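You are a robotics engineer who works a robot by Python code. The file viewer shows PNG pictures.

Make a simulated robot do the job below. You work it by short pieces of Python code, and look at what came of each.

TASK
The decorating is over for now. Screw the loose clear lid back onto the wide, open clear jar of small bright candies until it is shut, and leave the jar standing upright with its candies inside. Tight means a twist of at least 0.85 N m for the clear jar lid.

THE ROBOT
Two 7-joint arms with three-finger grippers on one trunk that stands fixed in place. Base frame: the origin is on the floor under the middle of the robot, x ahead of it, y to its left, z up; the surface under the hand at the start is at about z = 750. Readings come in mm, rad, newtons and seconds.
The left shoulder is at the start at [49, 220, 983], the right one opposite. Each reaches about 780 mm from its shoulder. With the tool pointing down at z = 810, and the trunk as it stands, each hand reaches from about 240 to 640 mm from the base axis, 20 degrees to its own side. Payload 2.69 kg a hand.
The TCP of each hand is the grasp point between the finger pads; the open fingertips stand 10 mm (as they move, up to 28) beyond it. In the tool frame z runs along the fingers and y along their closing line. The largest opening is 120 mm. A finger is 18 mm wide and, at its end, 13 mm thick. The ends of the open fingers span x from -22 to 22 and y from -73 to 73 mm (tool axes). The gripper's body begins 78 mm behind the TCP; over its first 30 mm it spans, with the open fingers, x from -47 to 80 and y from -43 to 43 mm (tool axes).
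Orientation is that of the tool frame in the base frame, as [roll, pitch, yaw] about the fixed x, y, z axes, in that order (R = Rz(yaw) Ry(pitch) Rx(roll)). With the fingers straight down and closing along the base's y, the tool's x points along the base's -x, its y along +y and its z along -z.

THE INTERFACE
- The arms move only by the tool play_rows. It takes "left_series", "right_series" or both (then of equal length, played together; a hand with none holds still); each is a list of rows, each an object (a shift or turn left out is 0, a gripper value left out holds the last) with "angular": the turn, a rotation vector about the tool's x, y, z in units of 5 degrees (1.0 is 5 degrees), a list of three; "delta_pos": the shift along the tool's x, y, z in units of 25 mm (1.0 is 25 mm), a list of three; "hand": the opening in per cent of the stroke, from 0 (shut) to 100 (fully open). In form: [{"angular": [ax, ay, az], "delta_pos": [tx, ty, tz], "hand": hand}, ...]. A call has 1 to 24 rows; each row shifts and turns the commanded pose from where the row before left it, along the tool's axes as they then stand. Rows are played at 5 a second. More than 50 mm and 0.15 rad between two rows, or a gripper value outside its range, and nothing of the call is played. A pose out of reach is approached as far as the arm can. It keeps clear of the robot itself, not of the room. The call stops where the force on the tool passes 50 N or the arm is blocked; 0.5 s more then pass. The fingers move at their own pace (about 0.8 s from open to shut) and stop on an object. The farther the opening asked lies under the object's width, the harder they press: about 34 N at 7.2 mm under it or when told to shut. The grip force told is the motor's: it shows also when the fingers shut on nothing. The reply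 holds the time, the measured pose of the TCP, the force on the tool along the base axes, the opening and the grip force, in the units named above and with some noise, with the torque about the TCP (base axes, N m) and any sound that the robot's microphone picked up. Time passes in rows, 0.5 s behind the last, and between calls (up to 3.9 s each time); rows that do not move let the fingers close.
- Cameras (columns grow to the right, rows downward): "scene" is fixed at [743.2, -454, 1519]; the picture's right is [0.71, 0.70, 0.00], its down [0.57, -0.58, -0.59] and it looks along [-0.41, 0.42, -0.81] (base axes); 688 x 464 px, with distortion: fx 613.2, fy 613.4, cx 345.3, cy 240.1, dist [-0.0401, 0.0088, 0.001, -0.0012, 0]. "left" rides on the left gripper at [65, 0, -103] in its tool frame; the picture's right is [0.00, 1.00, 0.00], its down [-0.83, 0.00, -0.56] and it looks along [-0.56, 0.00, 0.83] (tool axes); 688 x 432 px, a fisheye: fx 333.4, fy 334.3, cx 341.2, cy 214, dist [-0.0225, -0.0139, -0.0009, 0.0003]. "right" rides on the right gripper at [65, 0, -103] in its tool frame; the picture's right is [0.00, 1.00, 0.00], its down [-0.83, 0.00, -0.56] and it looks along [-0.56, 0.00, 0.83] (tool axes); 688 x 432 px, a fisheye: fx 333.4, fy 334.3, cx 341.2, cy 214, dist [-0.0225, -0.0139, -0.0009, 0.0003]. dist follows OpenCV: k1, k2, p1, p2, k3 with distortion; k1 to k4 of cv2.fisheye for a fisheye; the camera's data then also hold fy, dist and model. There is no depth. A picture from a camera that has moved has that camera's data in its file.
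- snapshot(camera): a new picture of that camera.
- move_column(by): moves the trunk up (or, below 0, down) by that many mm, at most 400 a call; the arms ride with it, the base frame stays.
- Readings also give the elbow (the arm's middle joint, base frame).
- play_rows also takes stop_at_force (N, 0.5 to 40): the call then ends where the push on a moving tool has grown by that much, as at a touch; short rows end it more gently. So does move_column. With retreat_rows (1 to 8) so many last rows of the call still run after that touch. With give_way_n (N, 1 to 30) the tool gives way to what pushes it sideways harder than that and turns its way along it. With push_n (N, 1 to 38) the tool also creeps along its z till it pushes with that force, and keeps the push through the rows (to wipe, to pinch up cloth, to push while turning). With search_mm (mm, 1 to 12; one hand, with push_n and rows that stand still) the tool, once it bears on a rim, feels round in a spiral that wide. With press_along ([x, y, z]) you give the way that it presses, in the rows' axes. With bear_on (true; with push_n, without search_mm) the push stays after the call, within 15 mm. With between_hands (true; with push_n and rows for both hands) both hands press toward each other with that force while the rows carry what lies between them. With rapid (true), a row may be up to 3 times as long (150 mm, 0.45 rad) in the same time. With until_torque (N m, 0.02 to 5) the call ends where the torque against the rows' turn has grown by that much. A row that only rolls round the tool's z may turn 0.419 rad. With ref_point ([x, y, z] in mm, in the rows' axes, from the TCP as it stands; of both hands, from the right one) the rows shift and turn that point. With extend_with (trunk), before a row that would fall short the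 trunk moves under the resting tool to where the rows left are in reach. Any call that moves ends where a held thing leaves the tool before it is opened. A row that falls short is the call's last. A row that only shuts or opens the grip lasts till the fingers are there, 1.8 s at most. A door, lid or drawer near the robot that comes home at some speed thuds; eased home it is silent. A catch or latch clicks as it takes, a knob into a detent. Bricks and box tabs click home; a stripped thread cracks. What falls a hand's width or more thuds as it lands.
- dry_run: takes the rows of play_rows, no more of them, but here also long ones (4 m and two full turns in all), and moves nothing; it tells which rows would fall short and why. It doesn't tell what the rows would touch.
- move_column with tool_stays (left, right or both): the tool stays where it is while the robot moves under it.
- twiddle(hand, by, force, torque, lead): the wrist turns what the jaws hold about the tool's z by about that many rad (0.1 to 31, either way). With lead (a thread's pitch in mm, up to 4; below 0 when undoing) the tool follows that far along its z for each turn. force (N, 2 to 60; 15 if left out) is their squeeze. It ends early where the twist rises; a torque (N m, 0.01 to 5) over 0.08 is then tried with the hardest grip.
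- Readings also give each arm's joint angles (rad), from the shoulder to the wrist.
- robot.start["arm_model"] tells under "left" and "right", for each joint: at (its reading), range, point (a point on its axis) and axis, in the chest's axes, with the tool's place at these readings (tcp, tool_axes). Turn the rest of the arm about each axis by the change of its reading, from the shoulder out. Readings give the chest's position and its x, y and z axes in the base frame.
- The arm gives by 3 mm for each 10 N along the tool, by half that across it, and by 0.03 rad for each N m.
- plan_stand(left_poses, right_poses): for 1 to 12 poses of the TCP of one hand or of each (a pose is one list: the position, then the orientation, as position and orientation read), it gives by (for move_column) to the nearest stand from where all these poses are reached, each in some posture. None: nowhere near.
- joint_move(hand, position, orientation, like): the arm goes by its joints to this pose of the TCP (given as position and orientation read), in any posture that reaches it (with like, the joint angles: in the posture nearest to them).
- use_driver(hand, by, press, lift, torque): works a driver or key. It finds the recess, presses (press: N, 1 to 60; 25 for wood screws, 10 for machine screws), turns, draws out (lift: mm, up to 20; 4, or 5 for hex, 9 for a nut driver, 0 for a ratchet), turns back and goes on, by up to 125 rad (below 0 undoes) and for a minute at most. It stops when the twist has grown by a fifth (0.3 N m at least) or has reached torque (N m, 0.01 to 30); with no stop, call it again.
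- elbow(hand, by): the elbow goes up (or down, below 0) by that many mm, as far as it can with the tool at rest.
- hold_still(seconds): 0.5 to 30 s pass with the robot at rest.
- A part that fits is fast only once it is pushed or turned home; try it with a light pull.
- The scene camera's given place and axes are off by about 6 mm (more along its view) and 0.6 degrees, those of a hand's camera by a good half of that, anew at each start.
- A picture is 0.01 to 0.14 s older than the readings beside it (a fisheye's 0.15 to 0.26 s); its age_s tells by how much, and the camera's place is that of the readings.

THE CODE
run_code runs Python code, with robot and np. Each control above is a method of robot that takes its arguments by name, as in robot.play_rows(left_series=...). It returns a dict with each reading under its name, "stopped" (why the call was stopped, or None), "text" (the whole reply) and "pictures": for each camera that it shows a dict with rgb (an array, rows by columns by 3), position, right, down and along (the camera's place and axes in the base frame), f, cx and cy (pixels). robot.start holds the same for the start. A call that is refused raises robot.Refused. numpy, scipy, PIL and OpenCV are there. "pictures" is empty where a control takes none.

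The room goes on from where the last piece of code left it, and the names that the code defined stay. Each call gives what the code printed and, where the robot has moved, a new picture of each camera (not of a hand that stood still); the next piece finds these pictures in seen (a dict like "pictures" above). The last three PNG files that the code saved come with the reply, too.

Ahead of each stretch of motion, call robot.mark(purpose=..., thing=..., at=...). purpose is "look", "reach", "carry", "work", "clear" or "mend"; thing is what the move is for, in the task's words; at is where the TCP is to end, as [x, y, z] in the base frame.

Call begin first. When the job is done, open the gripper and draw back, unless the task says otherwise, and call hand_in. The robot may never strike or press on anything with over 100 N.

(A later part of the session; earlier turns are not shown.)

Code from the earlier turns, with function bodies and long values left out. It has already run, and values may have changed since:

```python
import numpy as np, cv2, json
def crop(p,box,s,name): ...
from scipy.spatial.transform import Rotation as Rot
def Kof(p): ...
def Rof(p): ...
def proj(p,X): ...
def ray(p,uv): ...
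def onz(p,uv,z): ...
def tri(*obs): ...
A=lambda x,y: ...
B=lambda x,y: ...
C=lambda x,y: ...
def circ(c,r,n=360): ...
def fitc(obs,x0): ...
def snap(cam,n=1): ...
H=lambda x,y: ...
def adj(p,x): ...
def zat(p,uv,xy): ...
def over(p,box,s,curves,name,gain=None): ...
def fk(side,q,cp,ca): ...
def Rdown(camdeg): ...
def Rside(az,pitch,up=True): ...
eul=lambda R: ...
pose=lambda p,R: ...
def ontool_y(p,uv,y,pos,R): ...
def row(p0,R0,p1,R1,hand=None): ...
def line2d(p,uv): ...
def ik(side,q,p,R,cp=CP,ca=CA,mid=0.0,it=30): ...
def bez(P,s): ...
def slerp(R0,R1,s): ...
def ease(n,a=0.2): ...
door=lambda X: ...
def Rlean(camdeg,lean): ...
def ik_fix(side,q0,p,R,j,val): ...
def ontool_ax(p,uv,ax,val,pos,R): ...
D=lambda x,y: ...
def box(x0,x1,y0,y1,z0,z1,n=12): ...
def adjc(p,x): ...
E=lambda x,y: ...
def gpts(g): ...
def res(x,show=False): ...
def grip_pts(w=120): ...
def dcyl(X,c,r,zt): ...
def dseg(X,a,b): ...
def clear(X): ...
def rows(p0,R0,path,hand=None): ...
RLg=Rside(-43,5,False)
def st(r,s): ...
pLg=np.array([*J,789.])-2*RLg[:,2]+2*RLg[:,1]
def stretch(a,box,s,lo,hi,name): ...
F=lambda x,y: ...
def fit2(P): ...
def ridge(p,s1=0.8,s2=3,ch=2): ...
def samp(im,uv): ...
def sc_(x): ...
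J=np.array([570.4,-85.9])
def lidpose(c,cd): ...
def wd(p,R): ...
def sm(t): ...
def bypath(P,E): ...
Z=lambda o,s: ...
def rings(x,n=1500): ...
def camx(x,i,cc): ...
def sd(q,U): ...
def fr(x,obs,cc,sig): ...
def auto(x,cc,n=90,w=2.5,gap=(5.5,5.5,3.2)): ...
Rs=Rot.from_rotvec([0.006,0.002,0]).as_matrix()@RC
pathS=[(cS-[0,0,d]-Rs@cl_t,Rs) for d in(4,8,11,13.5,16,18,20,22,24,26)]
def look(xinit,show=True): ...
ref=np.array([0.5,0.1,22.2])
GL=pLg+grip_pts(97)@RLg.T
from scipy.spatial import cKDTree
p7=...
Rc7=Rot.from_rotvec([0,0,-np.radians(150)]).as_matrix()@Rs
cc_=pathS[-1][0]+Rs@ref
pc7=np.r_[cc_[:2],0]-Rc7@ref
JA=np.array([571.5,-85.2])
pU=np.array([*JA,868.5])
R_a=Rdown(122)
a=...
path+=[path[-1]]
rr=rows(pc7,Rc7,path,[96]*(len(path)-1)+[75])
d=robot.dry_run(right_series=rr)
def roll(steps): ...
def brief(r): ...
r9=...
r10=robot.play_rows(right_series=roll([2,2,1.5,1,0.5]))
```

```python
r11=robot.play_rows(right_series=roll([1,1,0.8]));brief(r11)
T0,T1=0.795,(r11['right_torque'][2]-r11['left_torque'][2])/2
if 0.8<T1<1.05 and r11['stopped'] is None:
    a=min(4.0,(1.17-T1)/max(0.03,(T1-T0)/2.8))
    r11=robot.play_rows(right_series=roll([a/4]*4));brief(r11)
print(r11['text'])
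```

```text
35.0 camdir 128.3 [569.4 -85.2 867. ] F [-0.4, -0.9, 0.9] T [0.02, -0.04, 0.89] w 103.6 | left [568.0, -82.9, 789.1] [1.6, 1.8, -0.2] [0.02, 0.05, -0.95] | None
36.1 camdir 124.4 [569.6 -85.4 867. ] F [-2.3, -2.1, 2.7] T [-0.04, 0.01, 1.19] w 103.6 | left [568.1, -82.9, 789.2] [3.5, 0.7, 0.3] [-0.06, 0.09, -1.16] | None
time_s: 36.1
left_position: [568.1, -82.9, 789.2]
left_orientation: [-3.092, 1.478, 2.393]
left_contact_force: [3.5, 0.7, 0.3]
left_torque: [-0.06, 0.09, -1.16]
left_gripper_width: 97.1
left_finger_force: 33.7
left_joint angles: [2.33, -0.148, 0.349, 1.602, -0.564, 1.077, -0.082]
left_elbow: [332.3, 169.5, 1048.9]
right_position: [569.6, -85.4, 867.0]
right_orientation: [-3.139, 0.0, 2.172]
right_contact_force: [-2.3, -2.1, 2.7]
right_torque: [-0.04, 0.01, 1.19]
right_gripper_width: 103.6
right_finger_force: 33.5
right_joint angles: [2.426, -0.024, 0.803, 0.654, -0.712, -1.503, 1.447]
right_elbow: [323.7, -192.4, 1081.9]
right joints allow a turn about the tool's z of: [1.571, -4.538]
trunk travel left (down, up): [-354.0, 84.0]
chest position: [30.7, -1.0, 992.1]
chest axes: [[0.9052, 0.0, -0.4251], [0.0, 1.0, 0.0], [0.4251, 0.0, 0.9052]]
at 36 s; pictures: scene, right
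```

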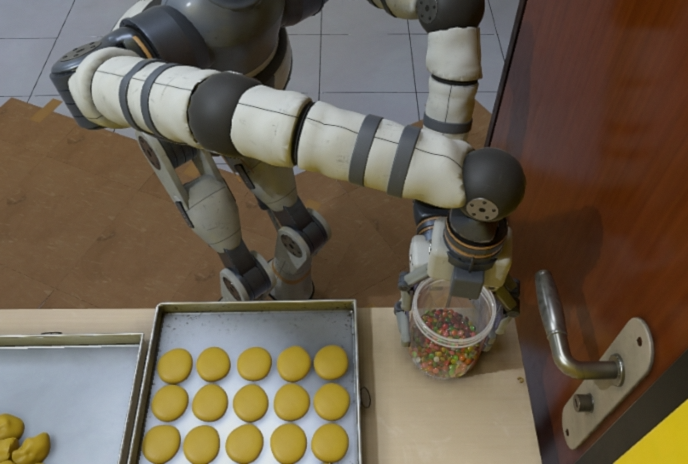

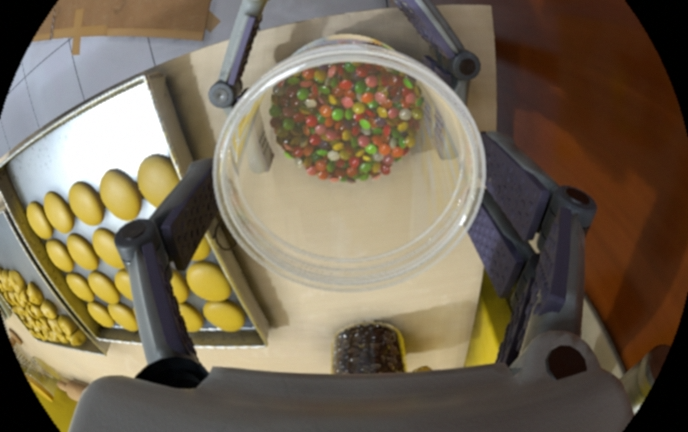

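```python
CP,CA=r11['chest position'],r11['chest axes']
cc11=look(None)
crop(cc11[0],(195,15,505,300),4,'a.png');crop(cc11[1],(190,220,490,390),4,'c.png')
pE,RE=np.array([570.5,-85.3,867.5]),Rdown(122)
pEnd=np.array([440,-200,975.])
n=13;E_=ease(n,0.3)
ps=bypath([pE,pE+[-2,-1,45],pE+[-25,-25,65],pEnd],E_)
ang=122+58*np.r_[ease(8,0.15),np.ones(n-8)]
pathE=[(pE,RE)]+[(p,Rdown(a)) for p,a in zip(ps,ang)]
for p,R in pathE:
    X=p+grip_pts(117)@R.T;print(p.round(),wd(p,R),clear(X)['handle'],round(dcyl(X,J,52,865).min(),1))
rrE=rows(pE,RE,pathE,[97]*6+[100]*(len(pathE)-6));print(max(np.linalg.norm(x['angular'])*5 for x in rrE))
pLend=pLg-115*RLg[:,2]+[-5,-5,25]
pathLE=[(pLg,RLg)]*5+[(bez([pLg,pLg-70*RLg[:,2],pLend],s),RLg) for s in ease(9,0.3)]
print([min(clear(p+grip_pts()@R.T).values()) for p,R in pathLE])
rlE=rows(pLg,RLg,pathLE,[72]+[100]*13)
print(robot.dry_run(left_series=rlE,right_series=rrE)['text'])
q=r11['left_joint angles']
for p,R in pathLE:q,e,pts=ik('left',q,p,R)
print(q,door(pts[3:6]))
```

```text
[570. -85. 868.] 548.3 23 6.1
[570. -85. 871.] 548.7 20 6.3
[569. -86. 880.] 549.4 12 6.6
[566. -90. 894.] 548.2 4 17.9
[556. -99. 911.] 541.2 15 34.5
[ 541. -112.  924.] 528.9 39 48.3
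[ 526. -126.  935.] 514.9 66 59.1
[ 509. -140.  944.] 500.4 96 68.3
[ 492. -155.  953.] 485.9 122 76.6
[ 475. -170.  960.] 471.8 143 87.1
[ 460. -183.  967.] 459.5 162 99.3
[ 449. -192.  971.] 451.0 176 109.4
[ 442. -198.  974.] 446.1 185 115.9
[ 440. -200.  975.] 444.5 188 118.1
8.487804878048811
[9, 9, 9, 9, 9, 9, 9, 15, 24, 32, 38, 38, 37, 39]
every row is in reach
[ 2.535 -0.018  0.3    2.157 -0.544  1.387 -0.237] [113.416 116.829 158.427]
at 36 s; pictures: scene, a.png, c.png
```

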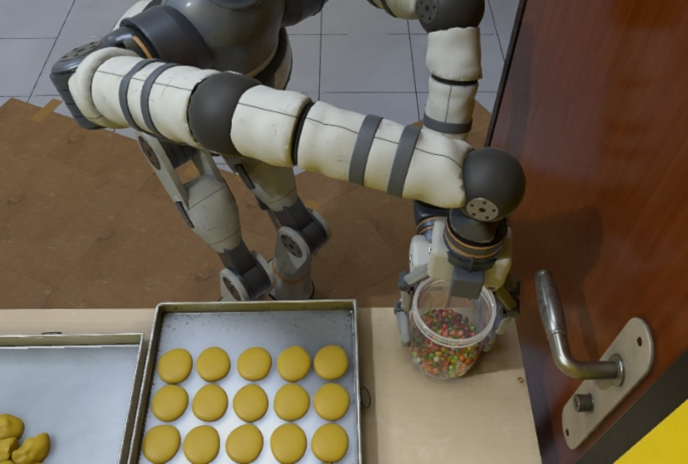

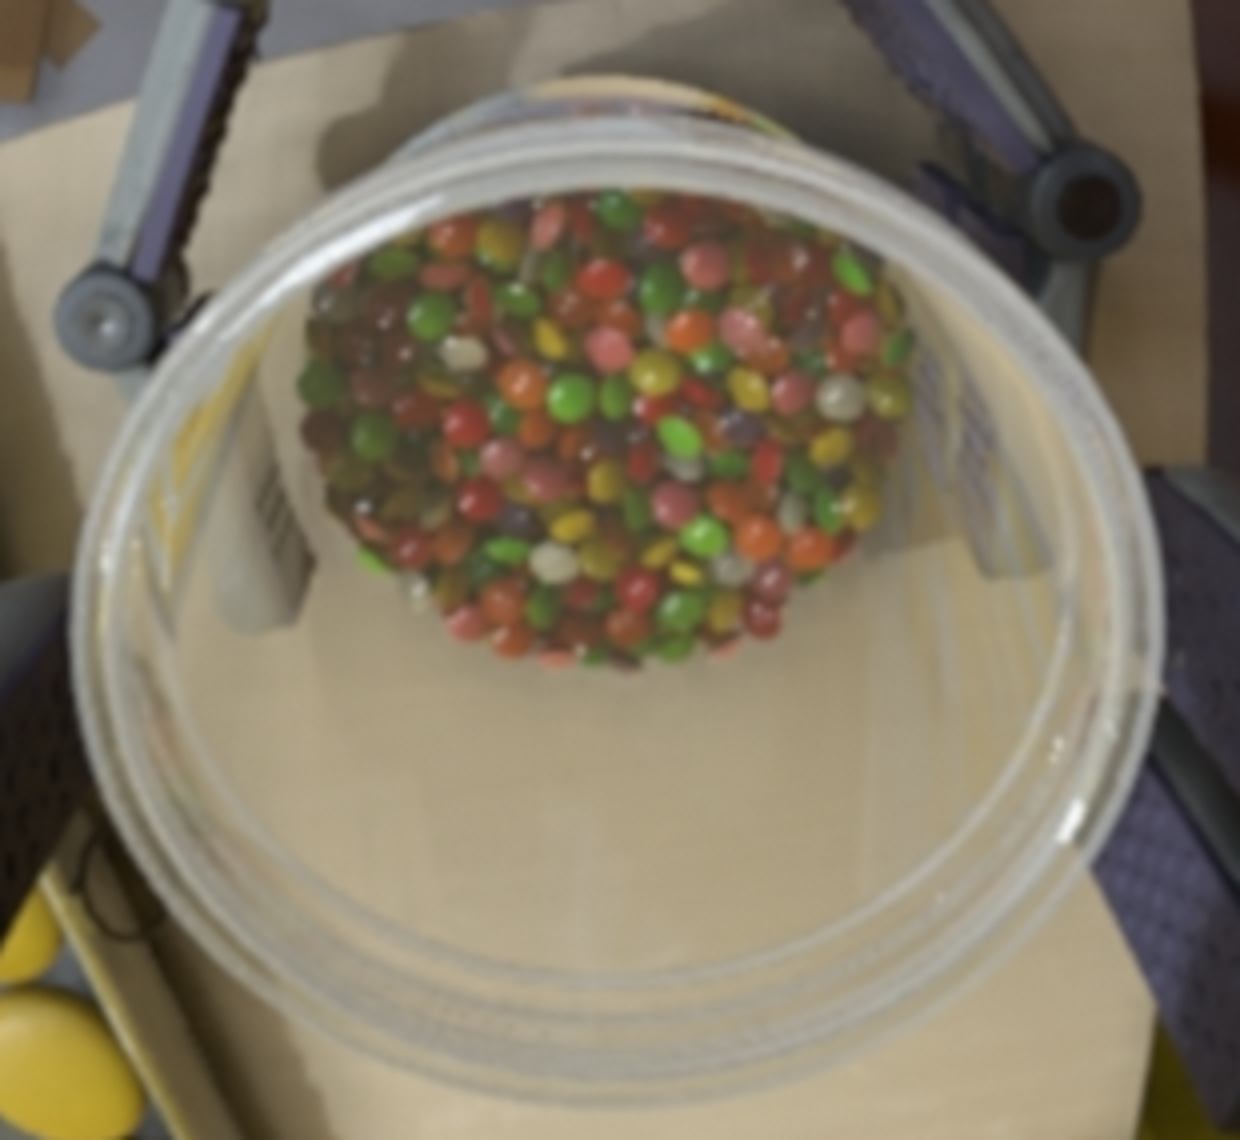

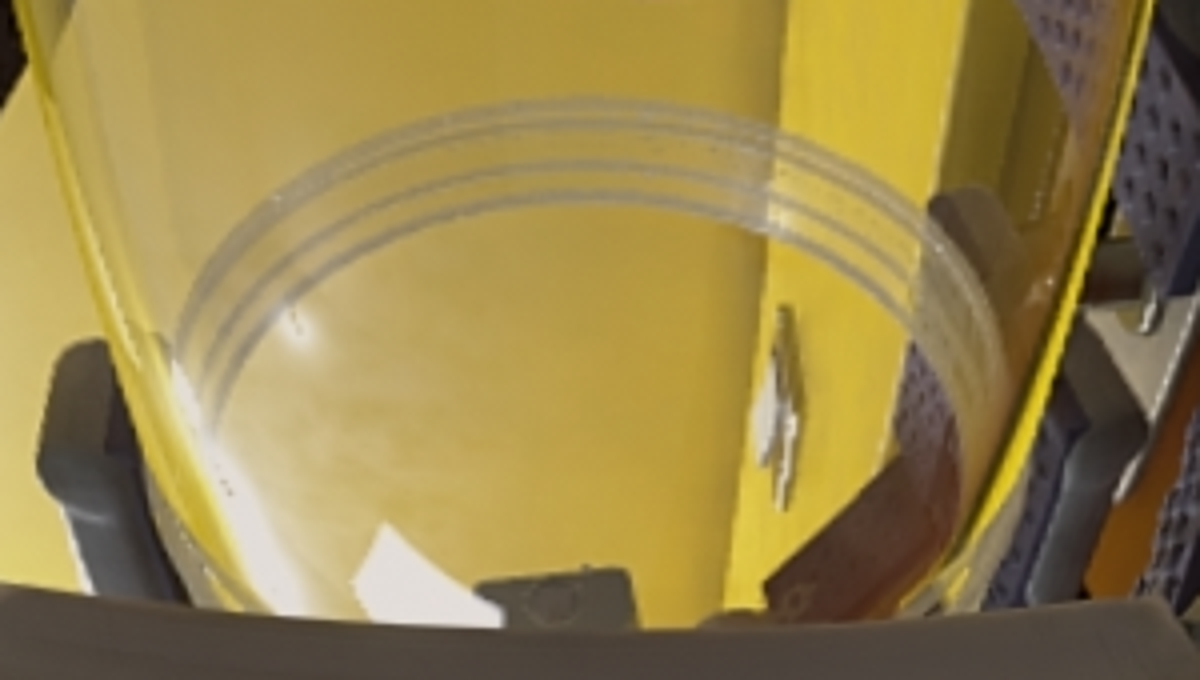

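```python
u=np.array([-0.75,-0.66,0])
hz=[0,0,0,0,2,10,26,50,78,106,132,152,160]
vz=[1,4,9,15,21,27,35,46,59,72,84,93,97]
an=np.minimum(180,122+np.cumsum([8,8.4,8.4,8.4,8.4,7,5,3,1.4,0,0,0,0]))
pathE=[(pE,RE)]+[(pE+u*h+[0,0,v],Rdown(a)) for h,v,a in zip(hz,vz,an)]
hc=[clear(p+grip_pts(116)@R.T)['handle'] for p,R in pathE];lcx=[round(float(dcyl(p+grip_pts(116)@R.T,J,52,865).min()),1) for p,R in pathE];print(hc,lcx)
rrE=rows(pE,RE,pathE,[96]*8+[100]*(len(pathE)-8))
d=robot.dry_run(left_series=rlE,right_series=rrE);print(d['text'])
if d['text'].startswith('every') and min(hc)>=12 and min(lcx)>=5:
    robot.mark(purpose='clear',thing='clear jar of candies with its lid',at=[float(v) for v in pathE[-1][0]])
    r12=robot.play_rows(left_series=rlE,right_series=rrE);print(r12['text'])
```

```text
[23, 20, 15, 13, 16, 24, 36, 50, 71, 95, 121, 146, 166, 174] [5.6, 5.5, 5.5, 5.5, 8.2, 13.1, 18.2, 26.2, 37.2, 50.2, 63.4, 79.7, 95.1, 102.2]
every row is in reach
time_s: 40.2
left_position: [480.5, -10.2, 823.4]
left_orientation: [3.127, 1.478, 2.365]
left_contact_force: [0.4, 0.7, 1.0]
left_torque: [0.0, -0.03, -0.03]
left_gripper_width: 120.0
left_finger_force: 0.1
left_joint angles: [2.536, -0.01, 0.288, 2.154, -0.571, 1.375, -0.229]
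left_elbow: [314.5, 208.2, 1104.6]
right_position: [452.8, -193.2, 964.0]
right_orientation: [3.141, 0.003, -3.133]
right_contact_force: [0.2, 0.7, 0.4]
right_torque: [-0.06, 0.02, 0.02]
right_gripper_width: 120.0
right_finger_force: 0.1
right_joint angles: [2.84, 0.56, 0.991, 1.491, -0.897, -1.574, 0.717]
right_elbow: [238.4, -354.3, 1166.7]
left joints allow a turn about the tool's z of: [1.047, -5.934]
right joints allow a turn about the tool's z of: [2.269, -3.84]
trunk travel left (down, up): [-354.0, 84.0]
chest position: [31.1, -0.6, 991.6]
chest axes: [[0.9045, 0.0, -0.4265], [0.0, 1.0, 0.0], [0.4265, 0.0, 0.9045]]
at 40 s; pictures: scene, right, left
```

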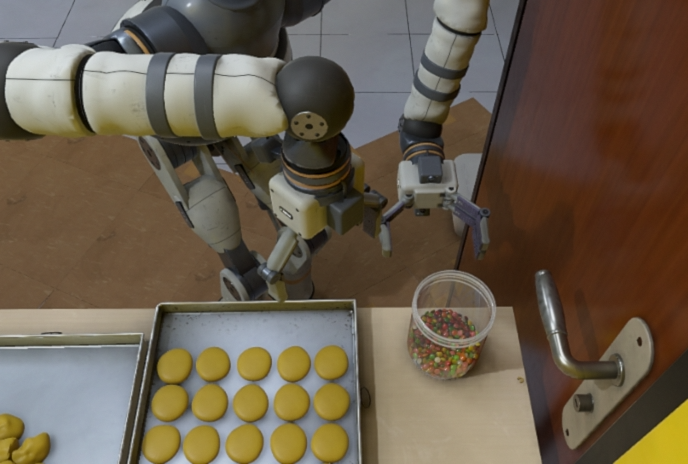

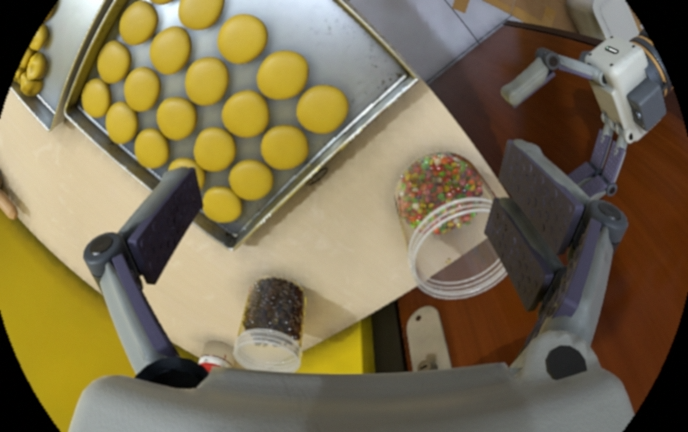

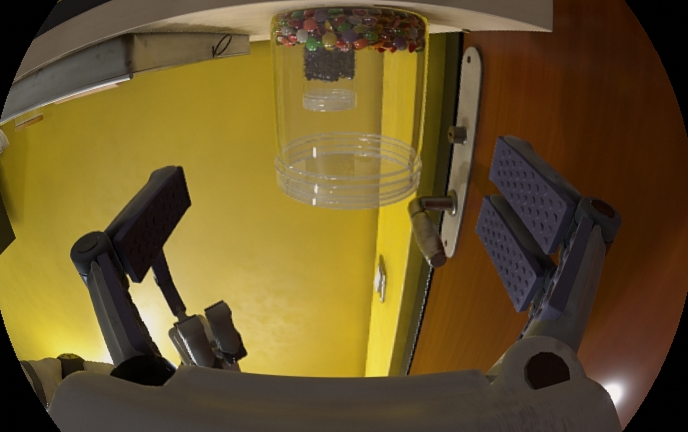

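Request:
hand_in()

```text
Handed in.
```

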